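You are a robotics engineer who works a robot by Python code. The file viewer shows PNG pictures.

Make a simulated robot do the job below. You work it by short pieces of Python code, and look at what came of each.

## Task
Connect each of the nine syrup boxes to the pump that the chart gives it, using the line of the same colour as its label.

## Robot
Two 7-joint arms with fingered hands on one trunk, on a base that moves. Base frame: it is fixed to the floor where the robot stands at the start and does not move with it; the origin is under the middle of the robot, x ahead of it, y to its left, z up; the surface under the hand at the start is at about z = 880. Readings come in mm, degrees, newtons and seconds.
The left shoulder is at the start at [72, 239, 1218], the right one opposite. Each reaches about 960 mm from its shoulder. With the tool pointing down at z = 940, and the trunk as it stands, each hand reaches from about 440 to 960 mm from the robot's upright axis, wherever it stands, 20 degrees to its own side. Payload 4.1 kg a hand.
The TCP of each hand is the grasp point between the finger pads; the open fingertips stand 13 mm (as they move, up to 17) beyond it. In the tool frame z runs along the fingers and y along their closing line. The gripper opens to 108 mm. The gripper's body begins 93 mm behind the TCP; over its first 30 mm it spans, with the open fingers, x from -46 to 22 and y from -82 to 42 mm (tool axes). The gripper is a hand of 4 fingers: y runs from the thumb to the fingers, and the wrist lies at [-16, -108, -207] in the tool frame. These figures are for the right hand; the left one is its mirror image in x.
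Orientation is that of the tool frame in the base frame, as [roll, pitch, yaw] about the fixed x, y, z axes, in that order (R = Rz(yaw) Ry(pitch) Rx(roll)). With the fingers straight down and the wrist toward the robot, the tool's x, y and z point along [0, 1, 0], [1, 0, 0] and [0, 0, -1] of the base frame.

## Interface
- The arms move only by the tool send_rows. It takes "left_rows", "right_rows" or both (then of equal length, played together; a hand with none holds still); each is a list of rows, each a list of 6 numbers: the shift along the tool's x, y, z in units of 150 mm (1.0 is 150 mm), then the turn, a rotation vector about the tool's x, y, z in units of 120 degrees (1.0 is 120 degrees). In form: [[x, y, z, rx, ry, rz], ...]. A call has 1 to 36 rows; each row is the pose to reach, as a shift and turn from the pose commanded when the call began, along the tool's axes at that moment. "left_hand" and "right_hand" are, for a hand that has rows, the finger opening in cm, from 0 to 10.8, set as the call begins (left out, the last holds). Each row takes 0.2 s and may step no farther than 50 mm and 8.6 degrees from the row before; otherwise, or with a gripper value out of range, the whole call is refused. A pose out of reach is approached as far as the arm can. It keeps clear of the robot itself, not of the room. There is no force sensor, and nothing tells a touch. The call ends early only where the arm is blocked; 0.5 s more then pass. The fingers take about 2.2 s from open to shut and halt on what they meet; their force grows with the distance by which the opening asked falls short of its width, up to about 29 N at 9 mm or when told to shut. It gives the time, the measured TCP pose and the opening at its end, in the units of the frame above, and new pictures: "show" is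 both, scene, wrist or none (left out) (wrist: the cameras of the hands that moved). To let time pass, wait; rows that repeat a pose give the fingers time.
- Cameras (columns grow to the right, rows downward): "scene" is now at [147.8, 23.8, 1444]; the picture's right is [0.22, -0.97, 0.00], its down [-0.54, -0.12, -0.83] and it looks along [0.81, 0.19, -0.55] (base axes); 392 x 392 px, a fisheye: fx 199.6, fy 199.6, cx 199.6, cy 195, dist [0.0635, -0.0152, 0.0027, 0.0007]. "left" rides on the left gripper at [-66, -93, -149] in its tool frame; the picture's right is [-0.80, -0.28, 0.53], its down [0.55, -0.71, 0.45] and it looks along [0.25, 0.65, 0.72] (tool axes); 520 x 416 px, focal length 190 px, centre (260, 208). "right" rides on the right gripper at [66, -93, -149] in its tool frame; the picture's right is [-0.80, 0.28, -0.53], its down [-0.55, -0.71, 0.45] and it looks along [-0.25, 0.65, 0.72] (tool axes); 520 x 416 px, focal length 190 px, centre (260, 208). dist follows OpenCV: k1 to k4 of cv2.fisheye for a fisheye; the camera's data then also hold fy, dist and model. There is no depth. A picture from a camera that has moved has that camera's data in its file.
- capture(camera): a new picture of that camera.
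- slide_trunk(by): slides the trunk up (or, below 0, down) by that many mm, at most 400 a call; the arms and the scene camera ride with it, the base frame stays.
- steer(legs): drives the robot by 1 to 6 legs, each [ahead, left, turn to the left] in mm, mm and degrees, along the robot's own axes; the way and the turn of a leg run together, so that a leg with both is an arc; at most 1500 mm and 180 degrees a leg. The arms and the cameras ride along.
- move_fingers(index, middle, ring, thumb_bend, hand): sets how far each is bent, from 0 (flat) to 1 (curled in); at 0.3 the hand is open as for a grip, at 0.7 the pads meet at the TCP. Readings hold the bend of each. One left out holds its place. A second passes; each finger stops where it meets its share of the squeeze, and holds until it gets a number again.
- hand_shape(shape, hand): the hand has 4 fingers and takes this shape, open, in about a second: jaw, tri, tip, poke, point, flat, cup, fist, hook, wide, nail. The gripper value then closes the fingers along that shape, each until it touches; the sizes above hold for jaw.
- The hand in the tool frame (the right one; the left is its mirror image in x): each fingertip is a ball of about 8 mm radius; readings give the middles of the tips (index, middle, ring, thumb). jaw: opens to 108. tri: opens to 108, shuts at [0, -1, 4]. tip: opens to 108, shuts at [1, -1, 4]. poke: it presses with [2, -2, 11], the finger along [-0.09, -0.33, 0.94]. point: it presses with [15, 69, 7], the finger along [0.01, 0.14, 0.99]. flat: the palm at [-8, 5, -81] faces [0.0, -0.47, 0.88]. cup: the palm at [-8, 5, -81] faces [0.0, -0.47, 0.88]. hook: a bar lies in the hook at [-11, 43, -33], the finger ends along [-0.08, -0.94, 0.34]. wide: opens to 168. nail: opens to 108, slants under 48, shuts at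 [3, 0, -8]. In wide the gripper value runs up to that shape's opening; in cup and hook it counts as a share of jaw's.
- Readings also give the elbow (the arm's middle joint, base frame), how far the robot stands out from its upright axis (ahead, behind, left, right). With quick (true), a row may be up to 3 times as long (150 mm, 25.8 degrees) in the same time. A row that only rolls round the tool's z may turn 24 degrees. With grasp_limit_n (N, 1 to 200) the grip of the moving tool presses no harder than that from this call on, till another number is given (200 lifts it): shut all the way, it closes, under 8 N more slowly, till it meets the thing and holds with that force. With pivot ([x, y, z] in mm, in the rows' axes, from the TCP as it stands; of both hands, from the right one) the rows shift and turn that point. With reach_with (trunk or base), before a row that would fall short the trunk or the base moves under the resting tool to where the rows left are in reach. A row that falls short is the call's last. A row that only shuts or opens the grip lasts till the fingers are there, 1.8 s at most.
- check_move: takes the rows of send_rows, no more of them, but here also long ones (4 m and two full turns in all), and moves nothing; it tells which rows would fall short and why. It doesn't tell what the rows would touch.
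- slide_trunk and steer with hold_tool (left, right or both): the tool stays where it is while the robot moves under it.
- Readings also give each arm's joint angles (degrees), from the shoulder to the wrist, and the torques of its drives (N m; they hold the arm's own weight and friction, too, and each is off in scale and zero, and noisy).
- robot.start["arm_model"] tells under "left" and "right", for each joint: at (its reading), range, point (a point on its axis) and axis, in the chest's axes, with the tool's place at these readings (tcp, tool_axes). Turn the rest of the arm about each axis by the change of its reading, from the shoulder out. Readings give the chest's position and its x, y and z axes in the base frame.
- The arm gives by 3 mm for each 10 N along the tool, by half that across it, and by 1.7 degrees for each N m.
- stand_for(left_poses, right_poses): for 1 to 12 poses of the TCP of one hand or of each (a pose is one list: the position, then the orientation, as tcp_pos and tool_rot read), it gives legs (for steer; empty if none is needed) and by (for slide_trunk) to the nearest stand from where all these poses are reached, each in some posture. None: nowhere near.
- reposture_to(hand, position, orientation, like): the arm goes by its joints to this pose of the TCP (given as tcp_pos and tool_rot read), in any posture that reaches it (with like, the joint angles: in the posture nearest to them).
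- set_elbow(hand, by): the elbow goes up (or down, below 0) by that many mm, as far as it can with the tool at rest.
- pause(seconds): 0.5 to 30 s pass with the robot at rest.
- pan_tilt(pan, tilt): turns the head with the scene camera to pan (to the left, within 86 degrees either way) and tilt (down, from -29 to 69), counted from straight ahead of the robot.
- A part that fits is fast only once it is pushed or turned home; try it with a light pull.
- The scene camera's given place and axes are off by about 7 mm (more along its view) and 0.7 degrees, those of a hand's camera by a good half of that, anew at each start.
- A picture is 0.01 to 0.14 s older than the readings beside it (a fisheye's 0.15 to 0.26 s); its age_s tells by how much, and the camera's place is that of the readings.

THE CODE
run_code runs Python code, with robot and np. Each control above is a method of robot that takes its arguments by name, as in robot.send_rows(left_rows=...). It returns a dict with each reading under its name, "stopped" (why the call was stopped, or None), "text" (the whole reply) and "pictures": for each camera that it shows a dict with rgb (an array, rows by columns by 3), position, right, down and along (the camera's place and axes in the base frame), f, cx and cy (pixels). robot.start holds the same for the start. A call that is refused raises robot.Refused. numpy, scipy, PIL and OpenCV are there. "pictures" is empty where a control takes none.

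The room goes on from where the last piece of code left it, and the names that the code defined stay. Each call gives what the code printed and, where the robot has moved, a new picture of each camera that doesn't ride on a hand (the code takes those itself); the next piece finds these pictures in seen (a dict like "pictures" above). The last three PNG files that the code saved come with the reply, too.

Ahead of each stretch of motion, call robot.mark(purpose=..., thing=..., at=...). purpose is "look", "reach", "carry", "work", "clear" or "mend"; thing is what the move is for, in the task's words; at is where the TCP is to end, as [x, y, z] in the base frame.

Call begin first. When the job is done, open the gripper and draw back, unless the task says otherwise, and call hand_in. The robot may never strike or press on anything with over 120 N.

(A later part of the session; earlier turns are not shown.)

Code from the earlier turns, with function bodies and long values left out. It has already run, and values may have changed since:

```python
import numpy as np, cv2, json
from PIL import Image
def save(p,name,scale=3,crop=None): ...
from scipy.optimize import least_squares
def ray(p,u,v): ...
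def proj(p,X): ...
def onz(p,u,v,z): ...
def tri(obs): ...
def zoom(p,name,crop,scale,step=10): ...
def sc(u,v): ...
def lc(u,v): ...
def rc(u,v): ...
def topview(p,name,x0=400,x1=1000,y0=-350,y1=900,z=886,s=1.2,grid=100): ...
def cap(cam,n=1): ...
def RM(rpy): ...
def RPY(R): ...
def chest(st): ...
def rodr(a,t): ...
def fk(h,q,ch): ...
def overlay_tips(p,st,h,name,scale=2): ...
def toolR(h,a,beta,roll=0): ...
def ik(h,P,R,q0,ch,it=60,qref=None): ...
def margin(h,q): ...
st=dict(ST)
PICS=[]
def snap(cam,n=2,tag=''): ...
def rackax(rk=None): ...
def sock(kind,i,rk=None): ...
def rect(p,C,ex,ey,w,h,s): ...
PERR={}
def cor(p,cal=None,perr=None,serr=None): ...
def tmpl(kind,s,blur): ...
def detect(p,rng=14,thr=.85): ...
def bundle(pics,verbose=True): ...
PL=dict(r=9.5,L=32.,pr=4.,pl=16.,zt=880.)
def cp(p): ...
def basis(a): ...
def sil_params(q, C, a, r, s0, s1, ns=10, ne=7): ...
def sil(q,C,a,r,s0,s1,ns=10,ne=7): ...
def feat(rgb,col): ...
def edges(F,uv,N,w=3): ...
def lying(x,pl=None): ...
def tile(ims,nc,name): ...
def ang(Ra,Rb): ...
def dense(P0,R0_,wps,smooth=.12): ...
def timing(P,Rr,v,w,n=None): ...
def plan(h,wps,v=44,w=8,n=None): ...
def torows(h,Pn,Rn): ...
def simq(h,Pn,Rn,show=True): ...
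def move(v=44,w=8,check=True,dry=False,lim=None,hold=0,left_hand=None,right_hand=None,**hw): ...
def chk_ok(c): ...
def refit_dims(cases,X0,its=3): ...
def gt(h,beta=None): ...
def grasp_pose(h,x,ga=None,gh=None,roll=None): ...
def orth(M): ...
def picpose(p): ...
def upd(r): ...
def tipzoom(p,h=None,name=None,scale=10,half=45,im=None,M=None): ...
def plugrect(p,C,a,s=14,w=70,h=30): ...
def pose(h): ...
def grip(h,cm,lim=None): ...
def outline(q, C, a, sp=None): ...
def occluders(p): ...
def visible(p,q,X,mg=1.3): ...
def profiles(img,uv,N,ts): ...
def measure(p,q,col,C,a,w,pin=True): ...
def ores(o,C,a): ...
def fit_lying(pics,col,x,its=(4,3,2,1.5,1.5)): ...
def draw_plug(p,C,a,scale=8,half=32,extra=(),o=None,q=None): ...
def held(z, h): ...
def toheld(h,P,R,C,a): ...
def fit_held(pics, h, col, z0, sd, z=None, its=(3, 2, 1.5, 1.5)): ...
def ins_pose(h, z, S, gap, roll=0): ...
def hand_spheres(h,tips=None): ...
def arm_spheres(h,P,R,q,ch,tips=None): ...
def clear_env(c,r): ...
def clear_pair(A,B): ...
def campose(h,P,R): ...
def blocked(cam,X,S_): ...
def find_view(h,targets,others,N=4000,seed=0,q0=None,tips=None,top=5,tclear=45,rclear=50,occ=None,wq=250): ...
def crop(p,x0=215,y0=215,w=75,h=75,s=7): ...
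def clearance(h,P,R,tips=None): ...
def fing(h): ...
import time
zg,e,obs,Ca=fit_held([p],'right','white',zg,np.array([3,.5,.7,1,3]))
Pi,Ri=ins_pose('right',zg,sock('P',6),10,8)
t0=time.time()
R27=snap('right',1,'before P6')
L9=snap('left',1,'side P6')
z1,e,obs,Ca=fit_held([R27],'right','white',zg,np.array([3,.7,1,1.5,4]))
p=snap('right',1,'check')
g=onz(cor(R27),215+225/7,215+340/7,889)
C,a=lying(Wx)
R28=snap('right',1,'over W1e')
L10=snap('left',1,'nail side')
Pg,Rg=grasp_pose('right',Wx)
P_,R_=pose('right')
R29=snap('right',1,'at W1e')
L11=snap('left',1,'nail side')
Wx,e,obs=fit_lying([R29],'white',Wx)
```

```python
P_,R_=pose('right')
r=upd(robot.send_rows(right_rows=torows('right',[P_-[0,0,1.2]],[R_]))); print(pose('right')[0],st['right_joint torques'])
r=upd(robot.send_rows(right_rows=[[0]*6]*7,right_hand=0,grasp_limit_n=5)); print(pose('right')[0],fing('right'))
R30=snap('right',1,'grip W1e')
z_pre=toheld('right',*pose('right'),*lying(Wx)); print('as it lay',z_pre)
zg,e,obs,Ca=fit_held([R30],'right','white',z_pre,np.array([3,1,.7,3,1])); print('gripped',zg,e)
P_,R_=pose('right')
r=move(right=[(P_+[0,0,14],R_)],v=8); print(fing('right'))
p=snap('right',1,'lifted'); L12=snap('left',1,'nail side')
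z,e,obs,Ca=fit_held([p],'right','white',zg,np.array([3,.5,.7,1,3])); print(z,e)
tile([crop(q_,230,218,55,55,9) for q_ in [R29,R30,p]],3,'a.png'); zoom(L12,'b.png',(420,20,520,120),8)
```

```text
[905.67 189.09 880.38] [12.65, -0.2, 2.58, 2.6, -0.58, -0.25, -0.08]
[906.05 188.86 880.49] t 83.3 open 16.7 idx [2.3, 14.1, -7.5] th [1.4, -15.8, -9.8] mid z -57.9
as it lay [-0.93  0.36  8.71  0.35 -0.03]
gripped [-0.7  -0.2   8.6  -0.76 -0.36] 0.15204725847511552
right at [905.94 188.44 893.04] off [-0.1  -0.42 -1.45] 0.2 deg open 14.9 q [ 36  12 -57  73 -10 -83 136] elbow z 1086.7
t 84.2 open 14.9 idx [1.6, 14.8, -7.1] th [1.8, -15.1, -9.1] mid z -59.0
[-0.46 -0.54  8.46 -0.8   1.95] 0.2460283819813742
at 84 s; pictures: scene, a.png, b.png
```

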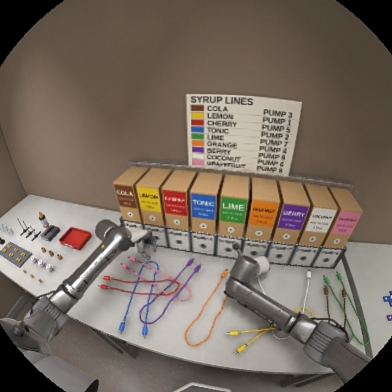

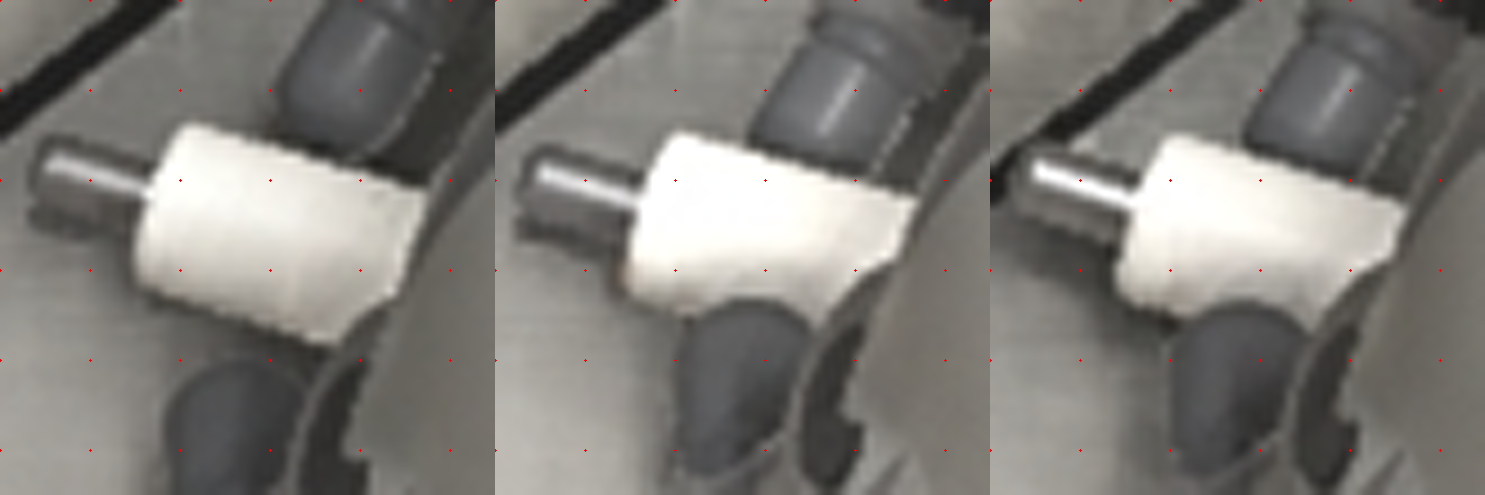

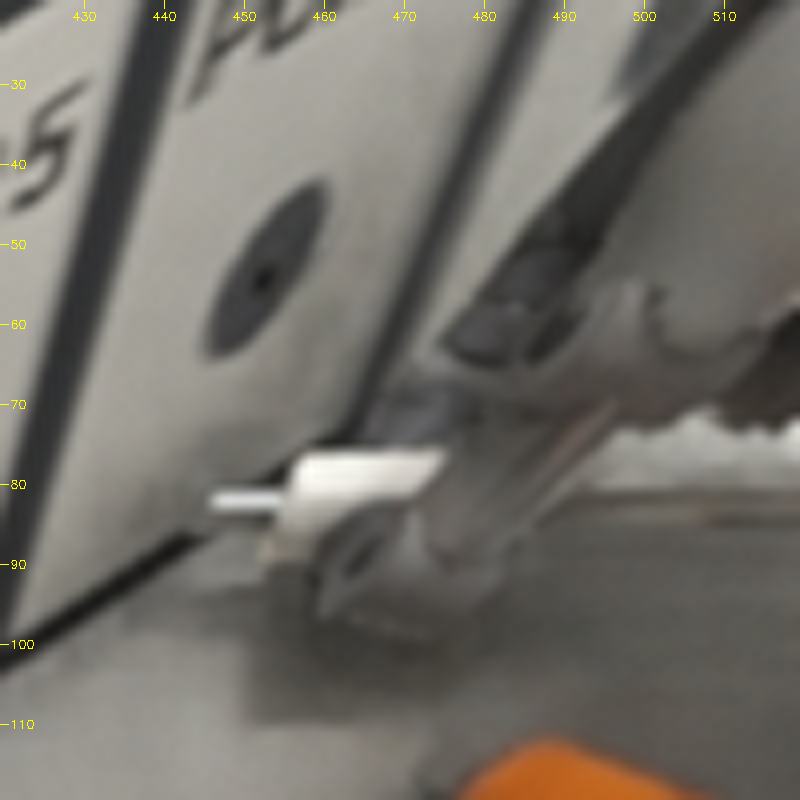

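```python
zg=z.copy()
robot.mark(purpose='carry',thing='white coconut line to pump 6',at=ins_pose('right',zg,sock('P',6),-14,5)[0].tolist())
Pi,Ri=ins_pose('right',zg,sock('P',6),10,5); P_,R_=pose('right'); ims=[crop(p,230,218,55,55,9)]
for f in (0.15,0.5,1.):
    Pk=Pi.copy(); Pk[2]=P_[2]+f*(Pi[2]-P_[2])
    r=move(right=[(Pk,Ri)],v=9,w=4.5); 
    p=snap('right',1,'stage'); z,e,obs,Ca=fit_held([p],'right','white',zg,np.array([3,.5,2,1.5,4])); print(z,round(e,2),fing('right'))
    ims.append(crop(p,230,218,55,55,9))
    tp=np.array(st['right_fingertips'])
    if tp[0,1]-tp[3,1]<27 or np.abs(z-zg)[2]>2.5: break
L13=snap('left',1,'side P6'); p=snap('right',1,'stage'); ims.append(crop(p,230,218,55,55,9))
tile(ims,3,'a.png'); zoom(L13,'b.png',(420,10,520,110),8)
```

```text
right at [902.33 188.69 897.86] off [-0.24  0.26 -0.85] 0.3 deg open 13.8 q [ 40   1 -48  60  -8 -97 151] elbow z 1102.2
[-1.06 -0.88  7.56 -4.27  2.07] 0.3 t 86.4 open 13.8 idx [2.1, 13.5, -8.6] th [0.5, -15.3, -9.3] mid z -59.3
right at [902.94 189.23 911.92] off [ 0.36  0.8  -0.02] 0.2 deg open 13.0 q [ 40   2 -47  63  -8 -99 149] elbow z 1102.6
[-1.68 -0.72  7.69 -2.68 -0.05] 0.26 t 89.6 open 13.0 idx [1.4, 13.9, -7.8] th [0.7, -15.4, -8.3] mid z -59.3
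right at [904.16 188.26 932.54] off [ 1.59 -0.17  1.71] 0.4 deg open 12.1 q [  41    2  -47   66   -7 -102  148] elbow z 1105.6
[-1.37 -0.76  7.85 -2.93  3.89] 0.23 t 93.0 open 12.1 idx [1.4, 13.9, -7.8] th [1.0, -15.6, -7.6] mid z -59.3
at 96 s; pictures: scene, a.png, b.png
```

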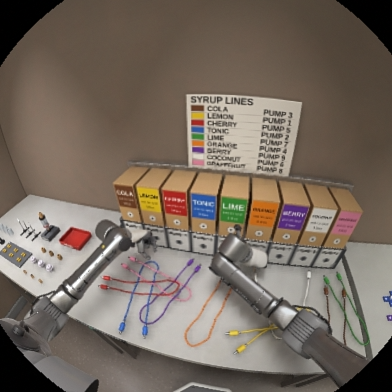

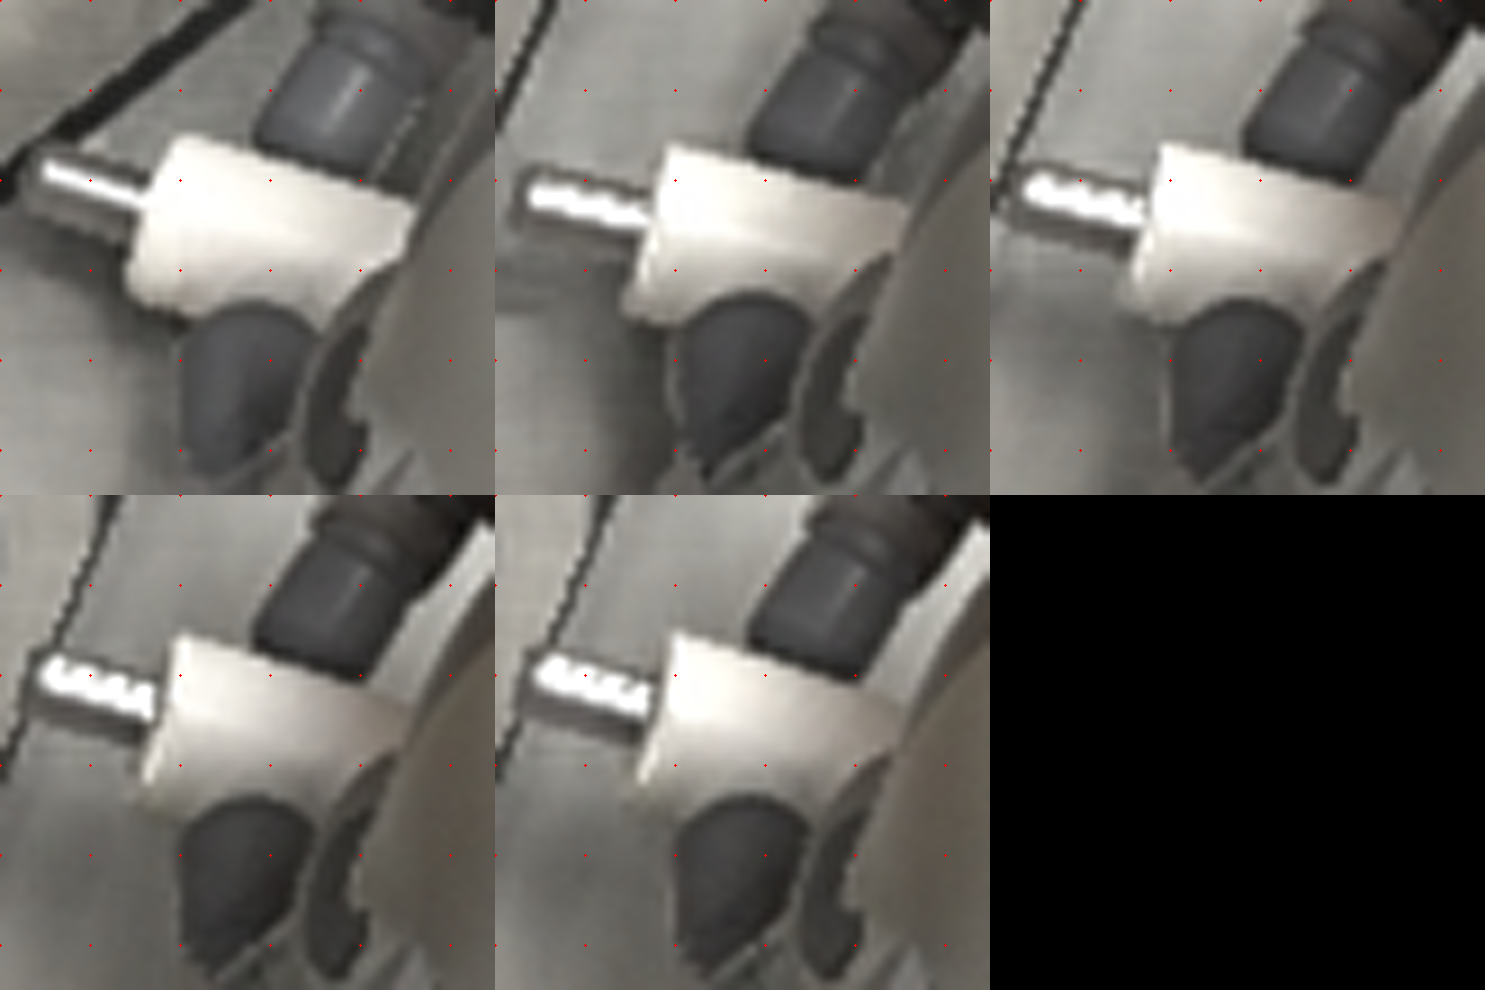

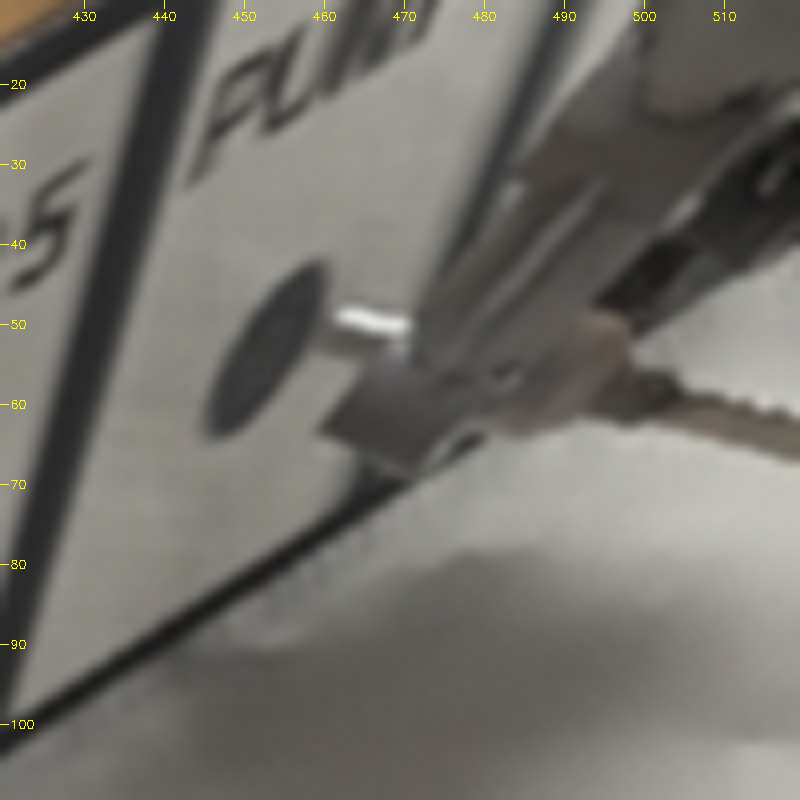

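```python
R31=PICS[-1]; print(detect(R31,thr=.8).keys(),detect(L13).keys()); L13['det'].pop(('P',6),None)
bundle([p for p in PICS if p['tag'] not in('lifted',)],False); print(PERR.get(R31['id']),PERR.get(L13['id']))
def fit2(own,h,col,z0,sd,pts=(),z=None,its=(2.5,2,1.5,1.5)):
    # pts: (picture, s along the axis from the body's middle, u, v, sigma px, only across the axis?)
    P,R=picpose(own); q=cor(own); z=np.array(z0 if z is None else z,float)
    def W(z): c,a=held(z,h); return P+R@c,R@a
    qs=[cp(t[0]) for t in pts]
    def pres(z):
        C,a=W(z); out=[]
        for (p,s,u,v,sg),qq in zip(pts,qs):
            e=proj(qq,C+a*s)-[u,v]; t=proj(qq,C+a*(s+1))-proj(qq,C+a*s); t/=np.linalg.norm(t)
            out+=[(e[0]*t[1]-e[1]*t[0])/sg,(e@t)/(4*sg)]
        return np.array(out)
    for w in its:
        o=measure(own,q,col,*W(z),w,pin=True)
        s=least_squares(lambda z:np.concatenate([ores(o,*W(z))/.45,pres(z),(z-z0)/sd]),z,loss='soft_l1',f_scale=1.); z=s.x
    return z,pres(z),o,W(z)
def report(C,a,S):
    n,l=rackax(); T=C+a*(PL['L']/2+PL['pl'])-S
    print('pin end: gap %.1f left %.1f up %.1f | yaw %.1f pitch %.1f'%(-T@n,T@l,T[2],np.degrees(np.arctan2(a@l,a@n)),np.degrees(np.arcsin(a[2]))))
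z2,pr_,o,Ca=fit2(R31,'right','white',zg,np.array([3,1,2,4,8]),[(L13,27.6,460.1,50.5,.3),(L13,17,469.5,52.3,.4),(L13,-23,499.1,59.1,.3)]); print(z2,pr_); report(*Ca,sock('P',6))
tile([draw_plug(R31,*Ca,10,40,o=o,q=o['q'],extra=[sock('P',6)]),draw_plug(L13,*Ca,10,40,extra=[sock('P',6),Ca[0]-Ca[1]*23])],2,'a.png')
Image.fromarray(np.vstack([plugrect(L13,*Ca,s=12,w=110,h=36),plugrect(R31,*Ca,s=12,w=110,h=36)])).save('b.png')
```

```text
dict_keys([('P', 6), ('P', 7), ('P', 8), ('B', 6), ('B', 7)]) dict_keys([('P', 3), ('P', 4), ('P', 5), ('P', 6), ('B', 2), ('B', 3)])
{'x': 924.87, 'y': 304.32, 'zp': 939.38, 'zb': 1059.42, 'yaw': 7.62, 'pitch': 112.08, 'db': 0.81} sd [0.49, 0.47, 0.86, 0.84, 0.05, 0.07, 0.11]
left [3.88, 1.49, -2.12, 0.06, -0.08, 0.35] sd [0.66, 0.72, 0.82, 0.07, 0.05, 0.05]
right [0.78, -3.41, -2.14, 0.01, -0.26, -0.05] sd [0.47, 0.55, 0.77, 0.03, 0.05, 0.05]
scene [4.98, 3.98, 7.76, 0.1, -0.37, 0.47] sd [1.2, 1.83, 0.83, 0.12, 0.08, 0.06]
[ 0.08  0.3   0.24 -0.02  0.02  0.  ] [ 0.12 -0.09  0.14 -0.01 -0.   -0.  ]
[-1.34  0.15  6.06 -8.13 14.17] [-0.17 -0.63  0.46  0.56 -0.64 -1.13]
pin end: gap 10.2 left 2.1 up 5.2 | yaw 6.0 pitch 12.3
at 96 s; pictures: a.png, b.png
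```

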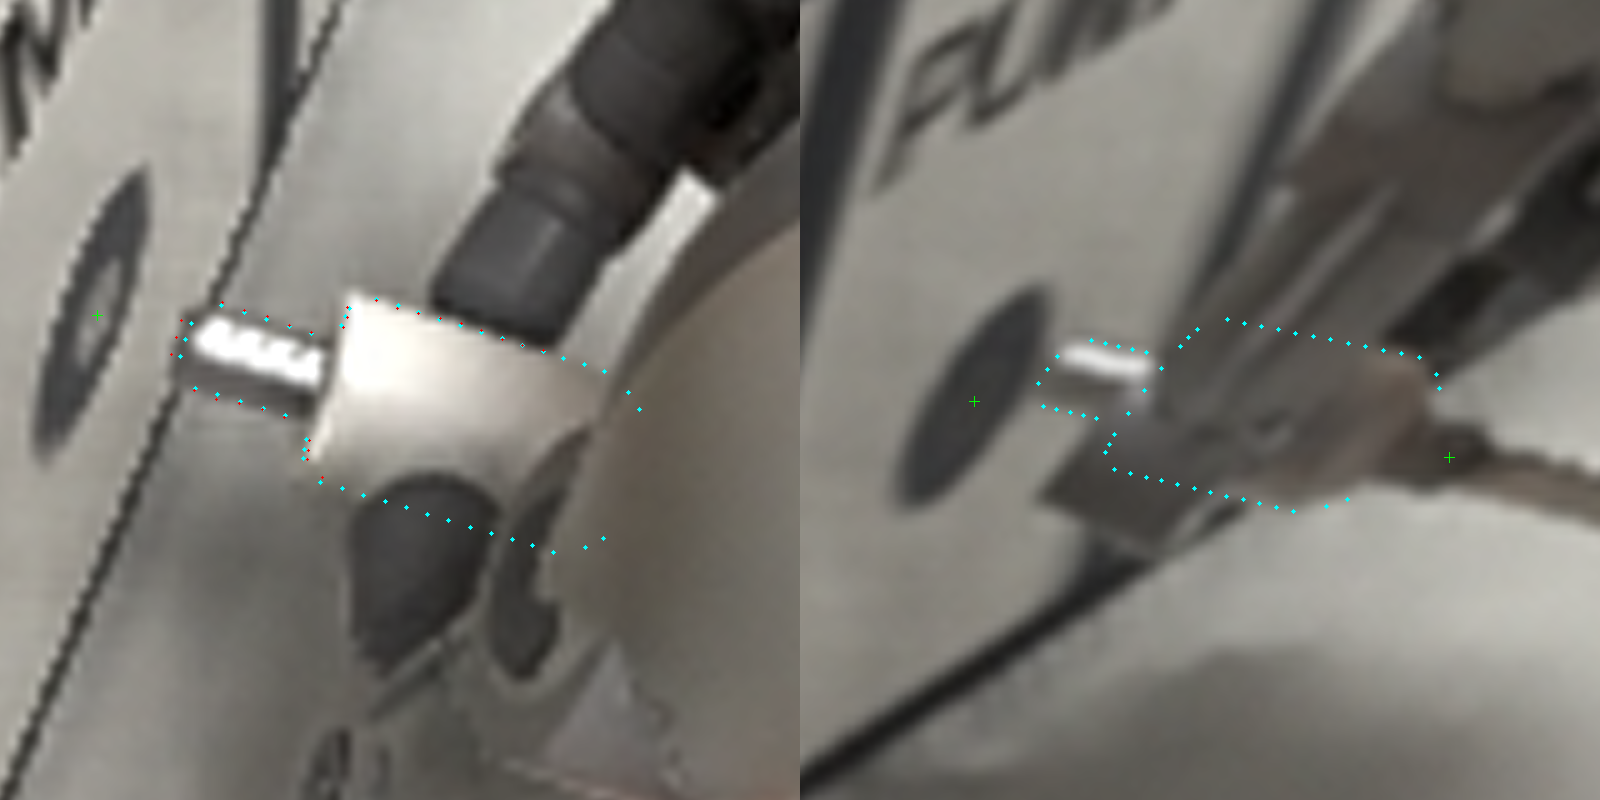

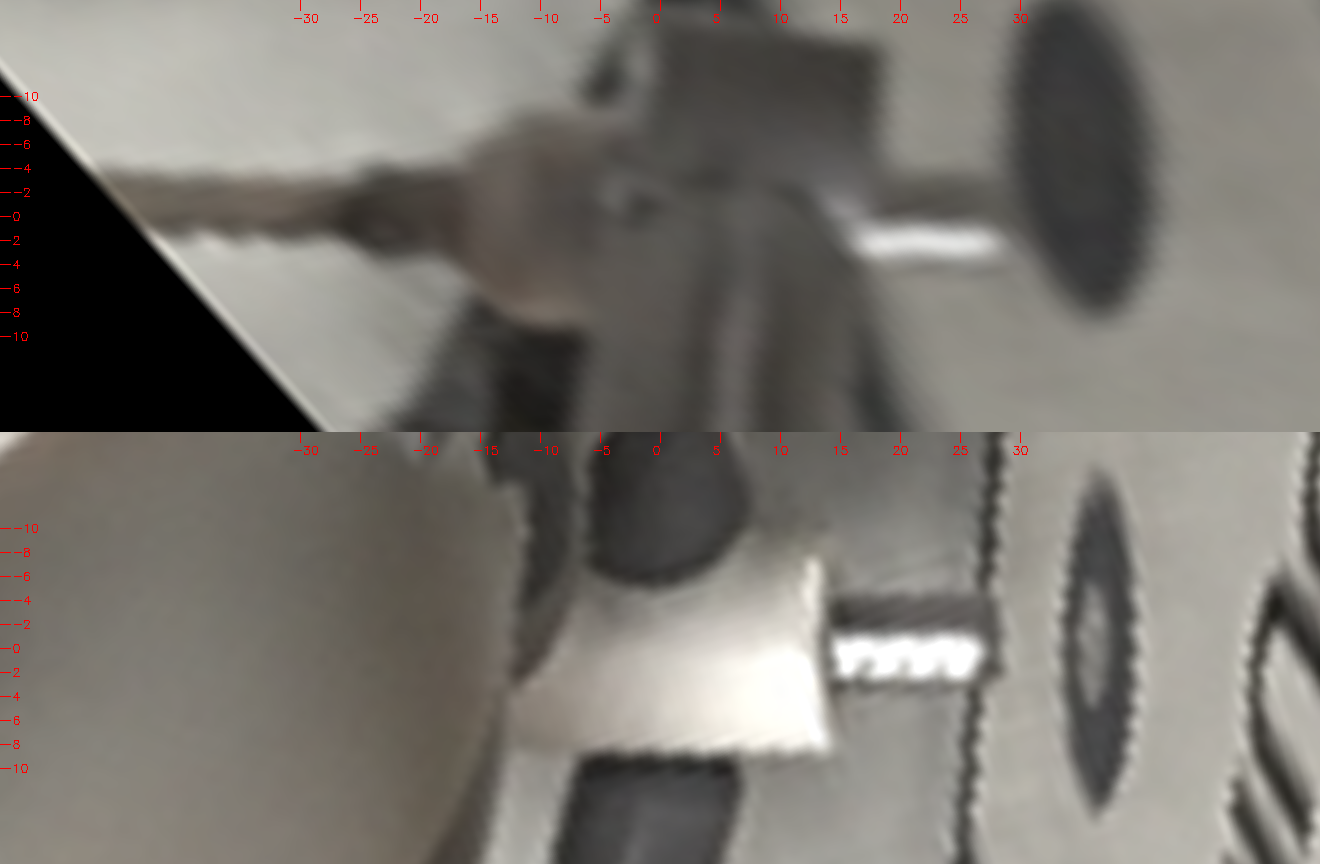

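```python
def tipof(Ca): return Ca[0]+Ca[1]*(PL['L']/2+PL['pl'])
n,l=rackax(); S=sock('P',6); P_,R_=pose('right')
d=(S-n*2.0)-tipof(Ca); print(d)
r=move(right=[(P_+d,R_)],v=6); print(fing('right'))
L14=snap('left',1,'side P6'); R32=snap('right',1,'at P6'); L14=snap('left',1,'side P6'); detect(L14); L14['det'].pop(('P',6),None); detect(R32,thr=.8)
z3,e,obs,Ca=fit_held([R32],'right','white',z2,np.array([3,.5,1,1.5,3])); print(z3,e); report(*Ca,S)
tile([draw_plug(R32,*Ca,10,40,o=obs[0],q=obs[0]['q'],extra=[S]),draw_plug(L14,*Ca,10,40,extra=[S,Ca[0]-Ca[1]*23])],2,'a.png')
Image.fromarray(np.vstack([plugrect(L14,*Ca,s=12,w=110,h=36),plugrect(R32,*Ca,s=12,w=110,h=36)])).save('b.png')
```

```text
[ 8.43 -0.97 -5.23]
right at [912.16 187.81 927.18] off [-0.44  0.53 -0.13] 0.1 deg open 12.8 q [  42    2  -47   63   -6 -100  148] elbow z 1109.6
t 102.1 open 12.8 idx [1.4, 13.9, -7.8] th [1.5, -15.4, -8.6] mid z -59.3
[-1.71  0.06  6.15 -7.9  13.71] 0.281232733535674
pin end: gap 2.6 left 0.5 up -0.3 | yaw 5.9 pitch 11.9
at 105 s; pictures: scene, a.png, b.png
```

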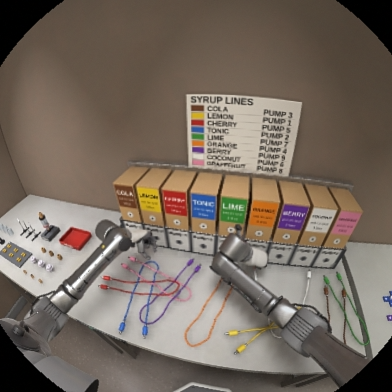

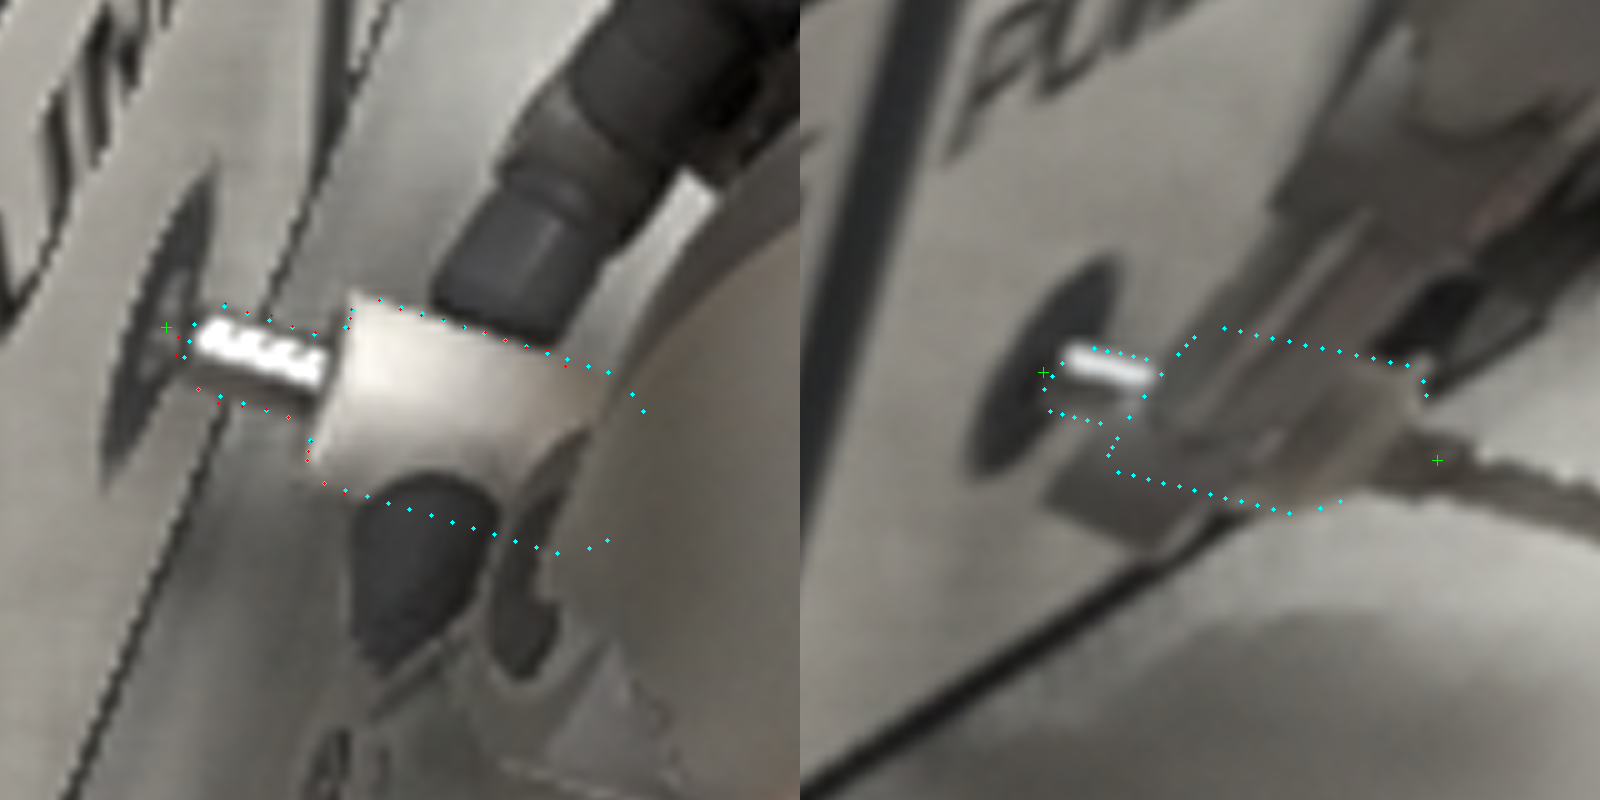

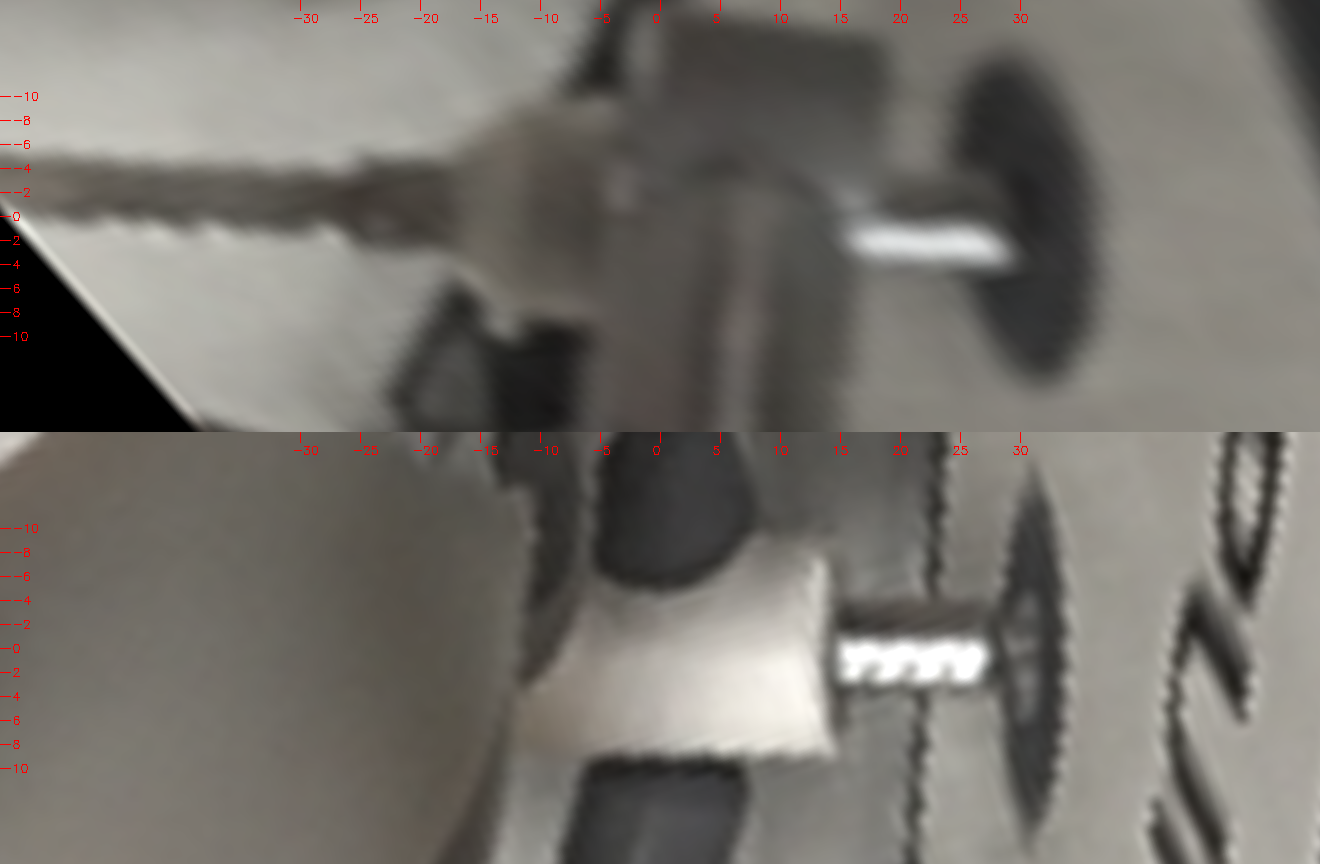

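```python
robot.mark(purpose='work',thing='white coconut line into pump 6',at=(pose('right')[0]+n*17+[0,0,5]).tolist())
P_,R_=pose('right'); d=(S+n*3.5)-tipof(Ca); print(d)
r=move(right=[(P_+d,R_)],v=3); print(fing('right'))
R33=snap('right',1,'in P6'); L15=snap('left',1,'side P6'); R33=snap('right',1,'in P6')
z4,e,obs,Ca=fit_held([R33],'right','white',z3,np.array([4,.5,1,3,3])); print(z4,e); report(*Ca,S)
Image.fromarray(np.vstack([plugrect(L15,*Ca,s=12,w=110,h=36),plugrect(R33,*Ca,s=12,w=110,h=36)])).save('b.png')
```

```text
[6.11 0.33 0.34]
right at [916.39 186.88 926.65] off [-1.88 -1.26 -0.87] 0.2 deg open 12.9 q [ 42   2 -47  62  -6 -99 148] elbow z 1114.7
t 107.4 open 12.9 idx [1.4, 13.9, -7.8] th [1.5, -15.4, -8.6] mid z -59.3
[-2.68  0.09  6.33 -8.   13.57] 0.24224652859112225
pin end: gap -0.5 left -1.0 up -0.7 | yaw 5.9 pitch 11.7
at 107 s; pictures: scene, b.png
```

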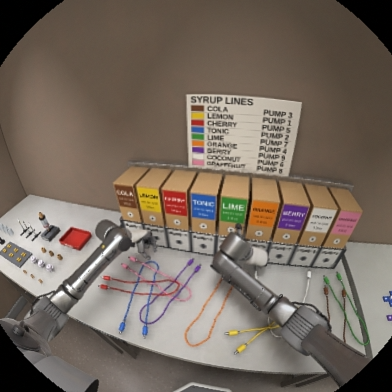

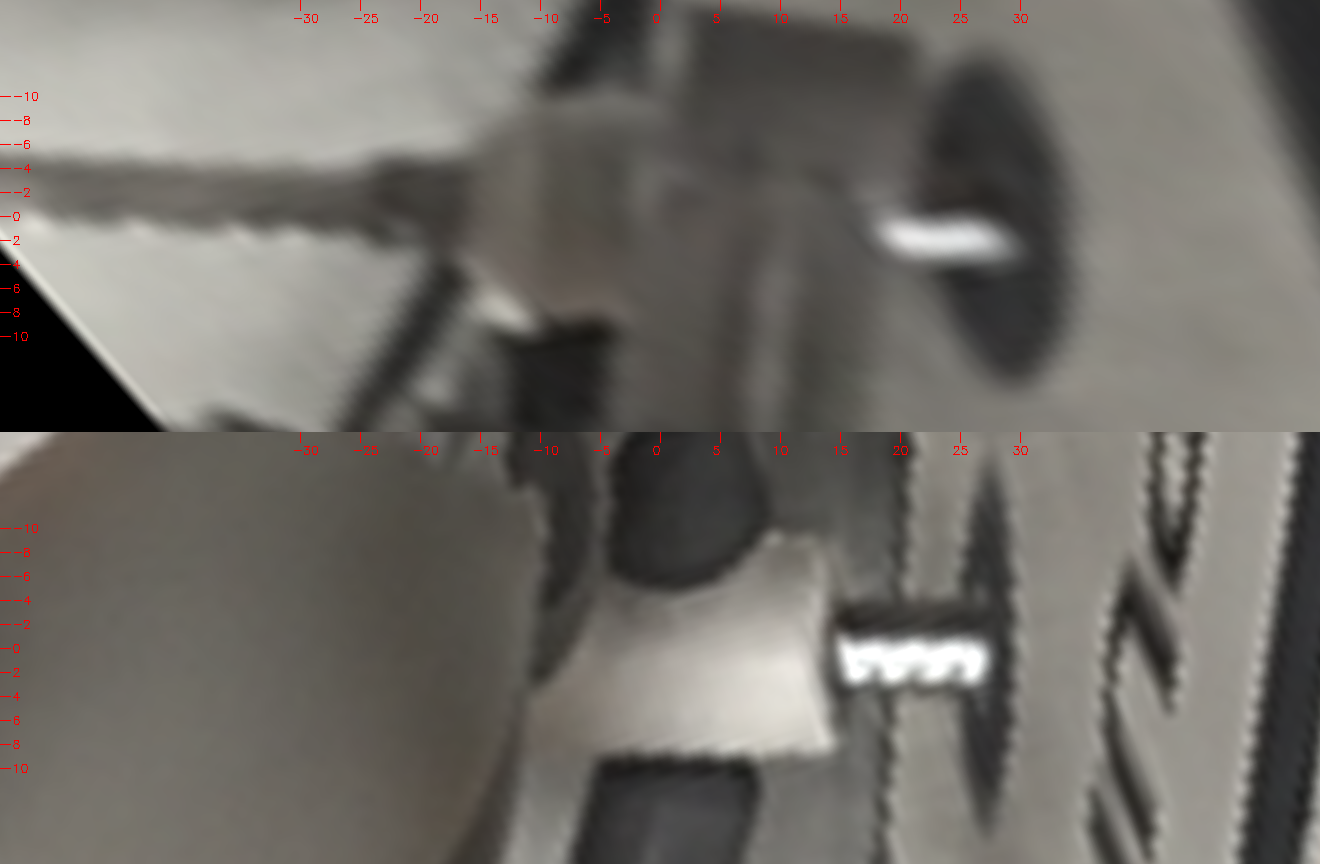

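```python
P_,R_=pose('right'); C,a=Ca; T=tipof(Ca); d=(T-n*27.65)-C+n*0.3; print(d)
r=move(right=[(P_+d,R_)],v=2); print(fing('right'),st['right_joint torques'])
R34=snap('right',1,'in P6'); L16=snap('left',1,'side P6'); R34=snap('right',1,'in P6')
z5,e,obs,Ca=fit_held([R34],'right','white',np.array([z4[0],z4[1],z4[2],-2,2]),np.array([4,.5,1,3,3])); print(z5,e); report(*Ca,S)
Cn=S-n*27.65
Image.fromarray(np.vstack([plugrect(L16,Cn,n,s=12,w=110,h=36),plugrect(R34,Cn,n,s=12,w=110,h=36)])).save('b.png')
```

```text
[-0.78  2.72  5.59]
right at [917.07 190.24 931.13] off [ 1.46  0.63 -1.11] 0.0 deg open 12.3 q [  43    2  -47   62   -6 -100  148] elbow z 1114.5
t 108.9 open 12.3 idx [2.6, 14.1, -7.3] th [0.8, -14.6, -9.5] mid z -61.4 [18.15, -2.65, 2.16, 5.06, -1.49, 0.3, 0.05]
[-1.62  0.26  6.77 -0.21 -0.17] 0.3329211297779004
pin end: gap -3.4 left -0.9 up -2.5 | yaw -0.6 pitch -2.5
at 110 s; pictures: scene, b.png
```

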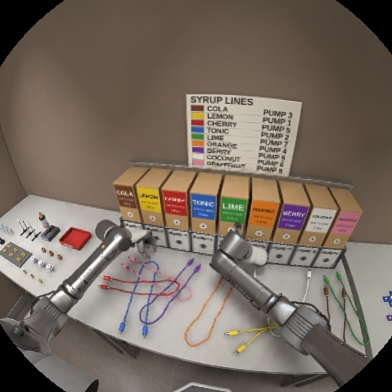

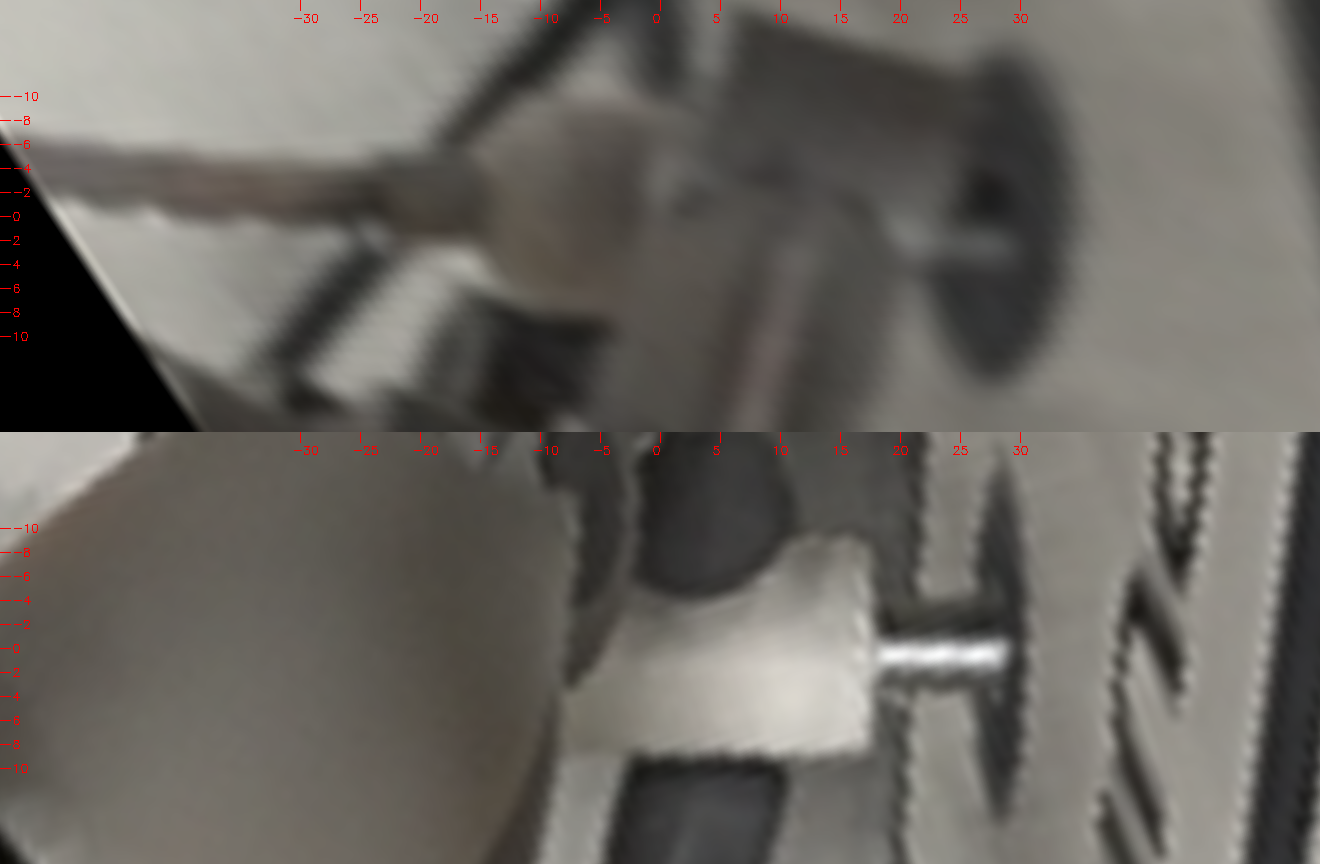

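```python
P_,R_=pose('right')
r=move(right=[(P_+n*11.5+[0,0,.8],R_)],v=3,lim=10,right_hand=0); print(fing('right'),st['right_joint torques'])
R35=snap('right',1,'in P6'); L17=snap('left',1,'side P6'); R35=snap('right',1,'in P6')
Cn=S-n*13.25
Image.fromarray(np.vstack([plugrect(L17,Cn,n,s=12,w=110,h=36),plugrect(R35,Cn,n,s=12,w=110,h=36)])).save('b.png'); print(clearance('right',*pose('right')))
```

```text
right at [924.74 191.24 932.49] off [-3.73 -0.52  0.57] 0.2 deg open 12.2 q [ 44   1 -46  59  -6 -98 148] elbow z 1124.9
t 111.2 open 12.2 idx [1.5, 14.8, -5.9] th [0.8, -12.7, -9.1] mid z -63.2 [20.5, 0.44, 2.79, 5.28, -2.31, 1.82, 0.37]
(np.float64(6.4), np.float64(48.4))
at 112 s; pictures: scene, b.png
```

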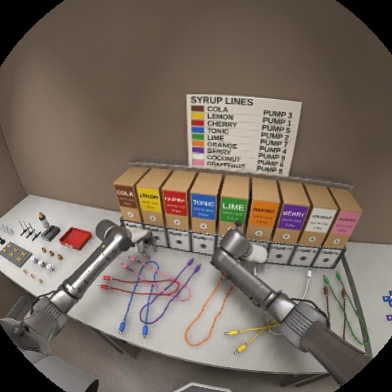

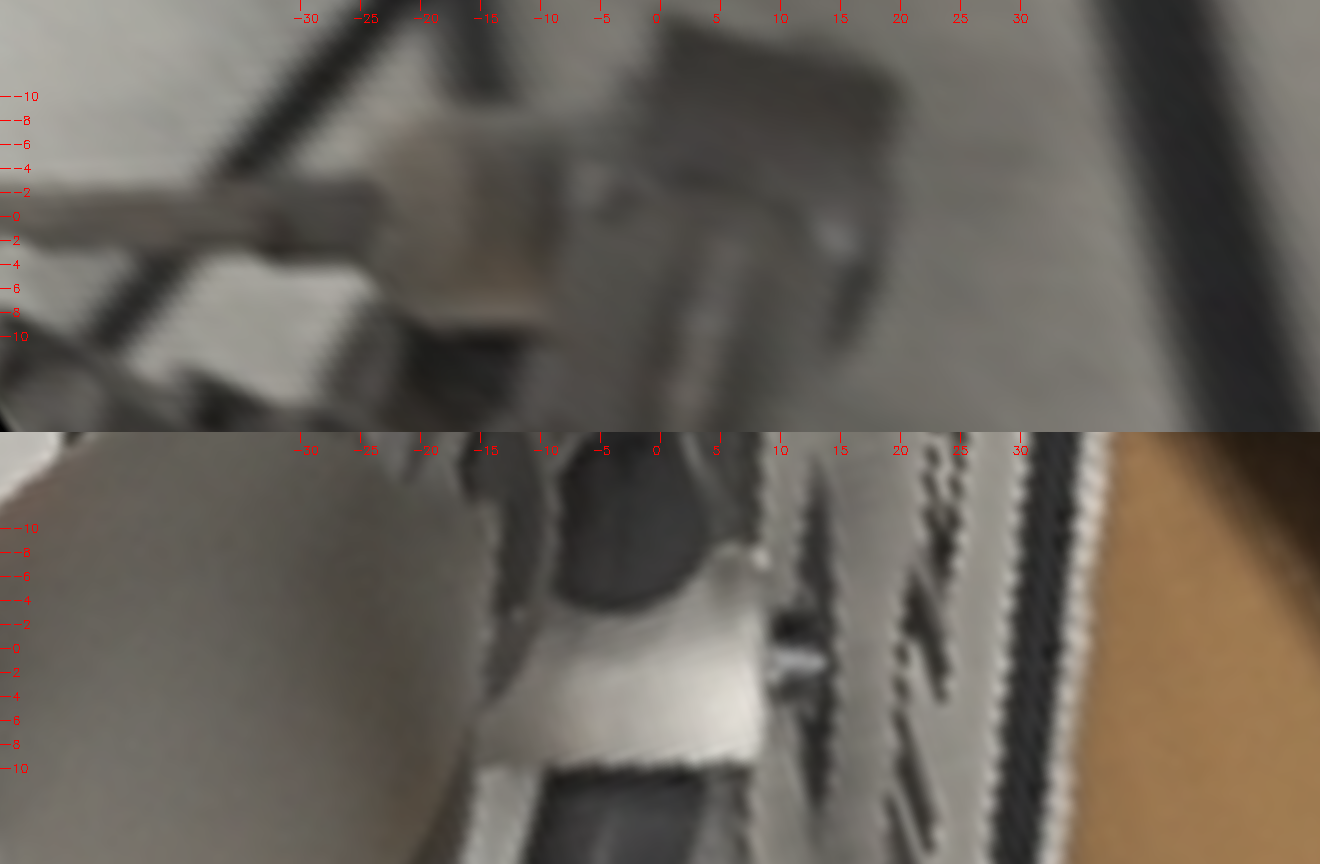

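```python
P_,R_=pose('right')
r=move(right=[(P_+n*5,R_)],v=2,lim=20,right_hand=0); print(fing('right'),st['right_joint torques'])
R36=snap('right',1,'in P6'); L18=snap('left',1,'side P6'); R36=snap('right',1,'in P6')
Image.fromarray(np.vstack([plugrect(L18,Cn,n,s=12,w=110,h=36),plugrect(R36,Cn,n,s=12,w=110,h=36)])).save('b.png'); print(clearance('right',*pose('right')))
```

```text
right at [928.35 191.9  932.95] off [-1.35 -0.    0.46] 0.2 deg open 12.7 q [ 45   1 -46  58  -5 -98 148] elbow z 1125.0
t 112.8 open 12.7 idx [3.3, 12.4, -8.6] th [1.2, -13.4, -10.5] mid z -63.2 [22.42, 0.84, 2.94, 6.04, -3.03, 2.28, 0.52]
(np.float64(2.1), np.float64(49.0))
at 113 s; pictures: scene, b.png
```

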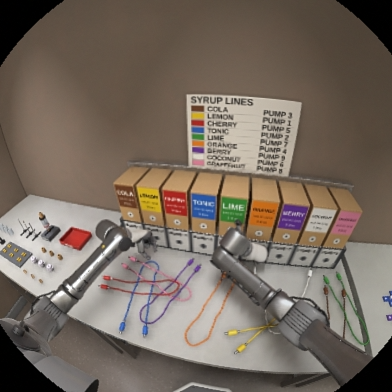

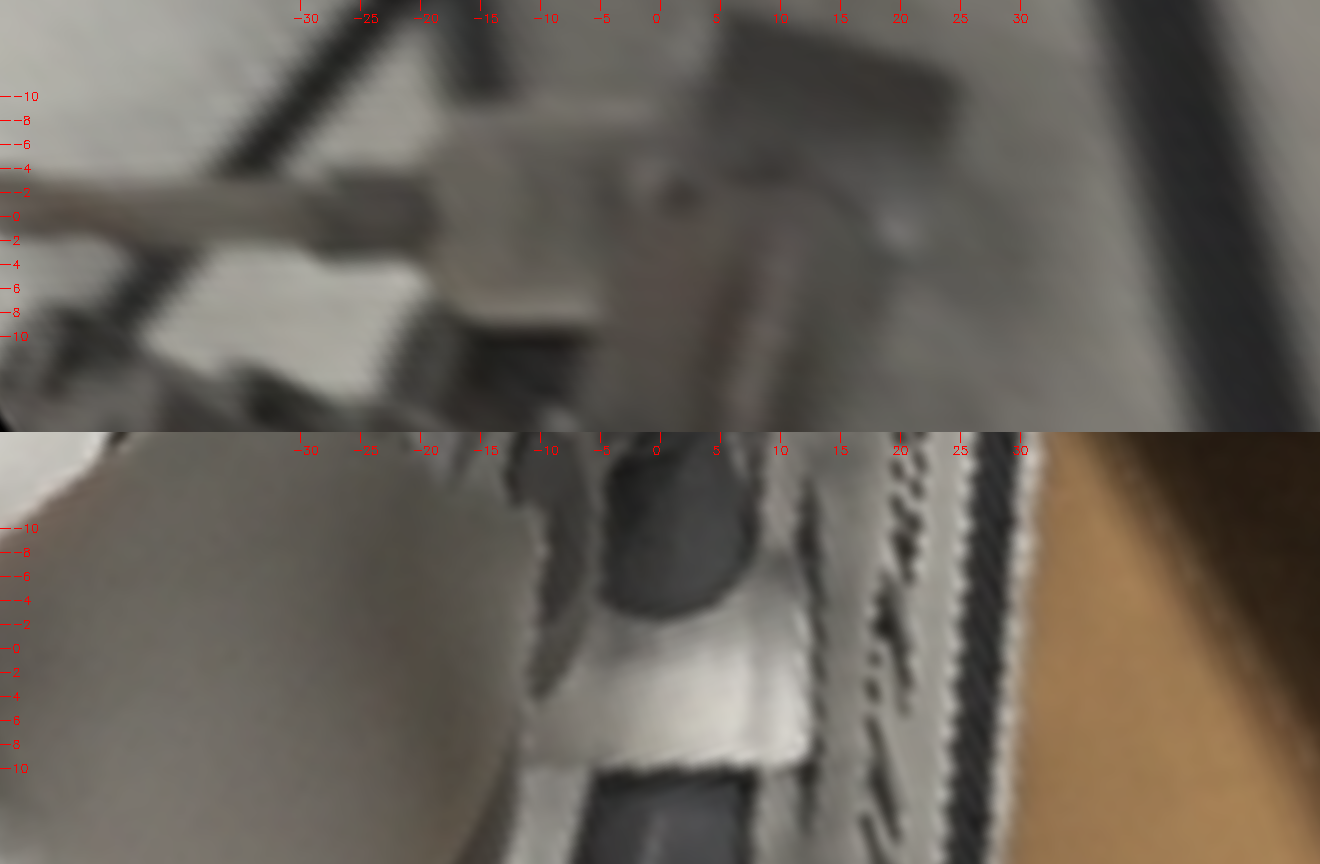

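```python
P_,R_=pose('right')
r=move(right=[(P_-n*8,R_)],v=4); print(fing('right'),st['right_joint torques'])
R37=snap('right',1,'pull P6'); L19=snap('left',1,'side P6')
Image.fromarray(np.vstack([plugrect(L19,Cn,n,s=12,w=110,h=36),plugrect(R37,Cn,n,s=12,w=110,h=36)])).save('b.png')
```

```text
right at [927.82 191.67 933.06] off [7.4  0.83 0.1 ] 0.1 deg open 11.8 q [ 44   1 -46  59  -6 -98 148] elbow z 1119.7
t 114.1 open 11.8 idx [3.3, 12.4, -8.6] th [0.9, -13.5, -8.5] mid z -63.2 [16.05, -3.24, 1.69, 5.39, -0.9, -1.27, -0.24]
at 114 s; pictures: scene, b.png
```

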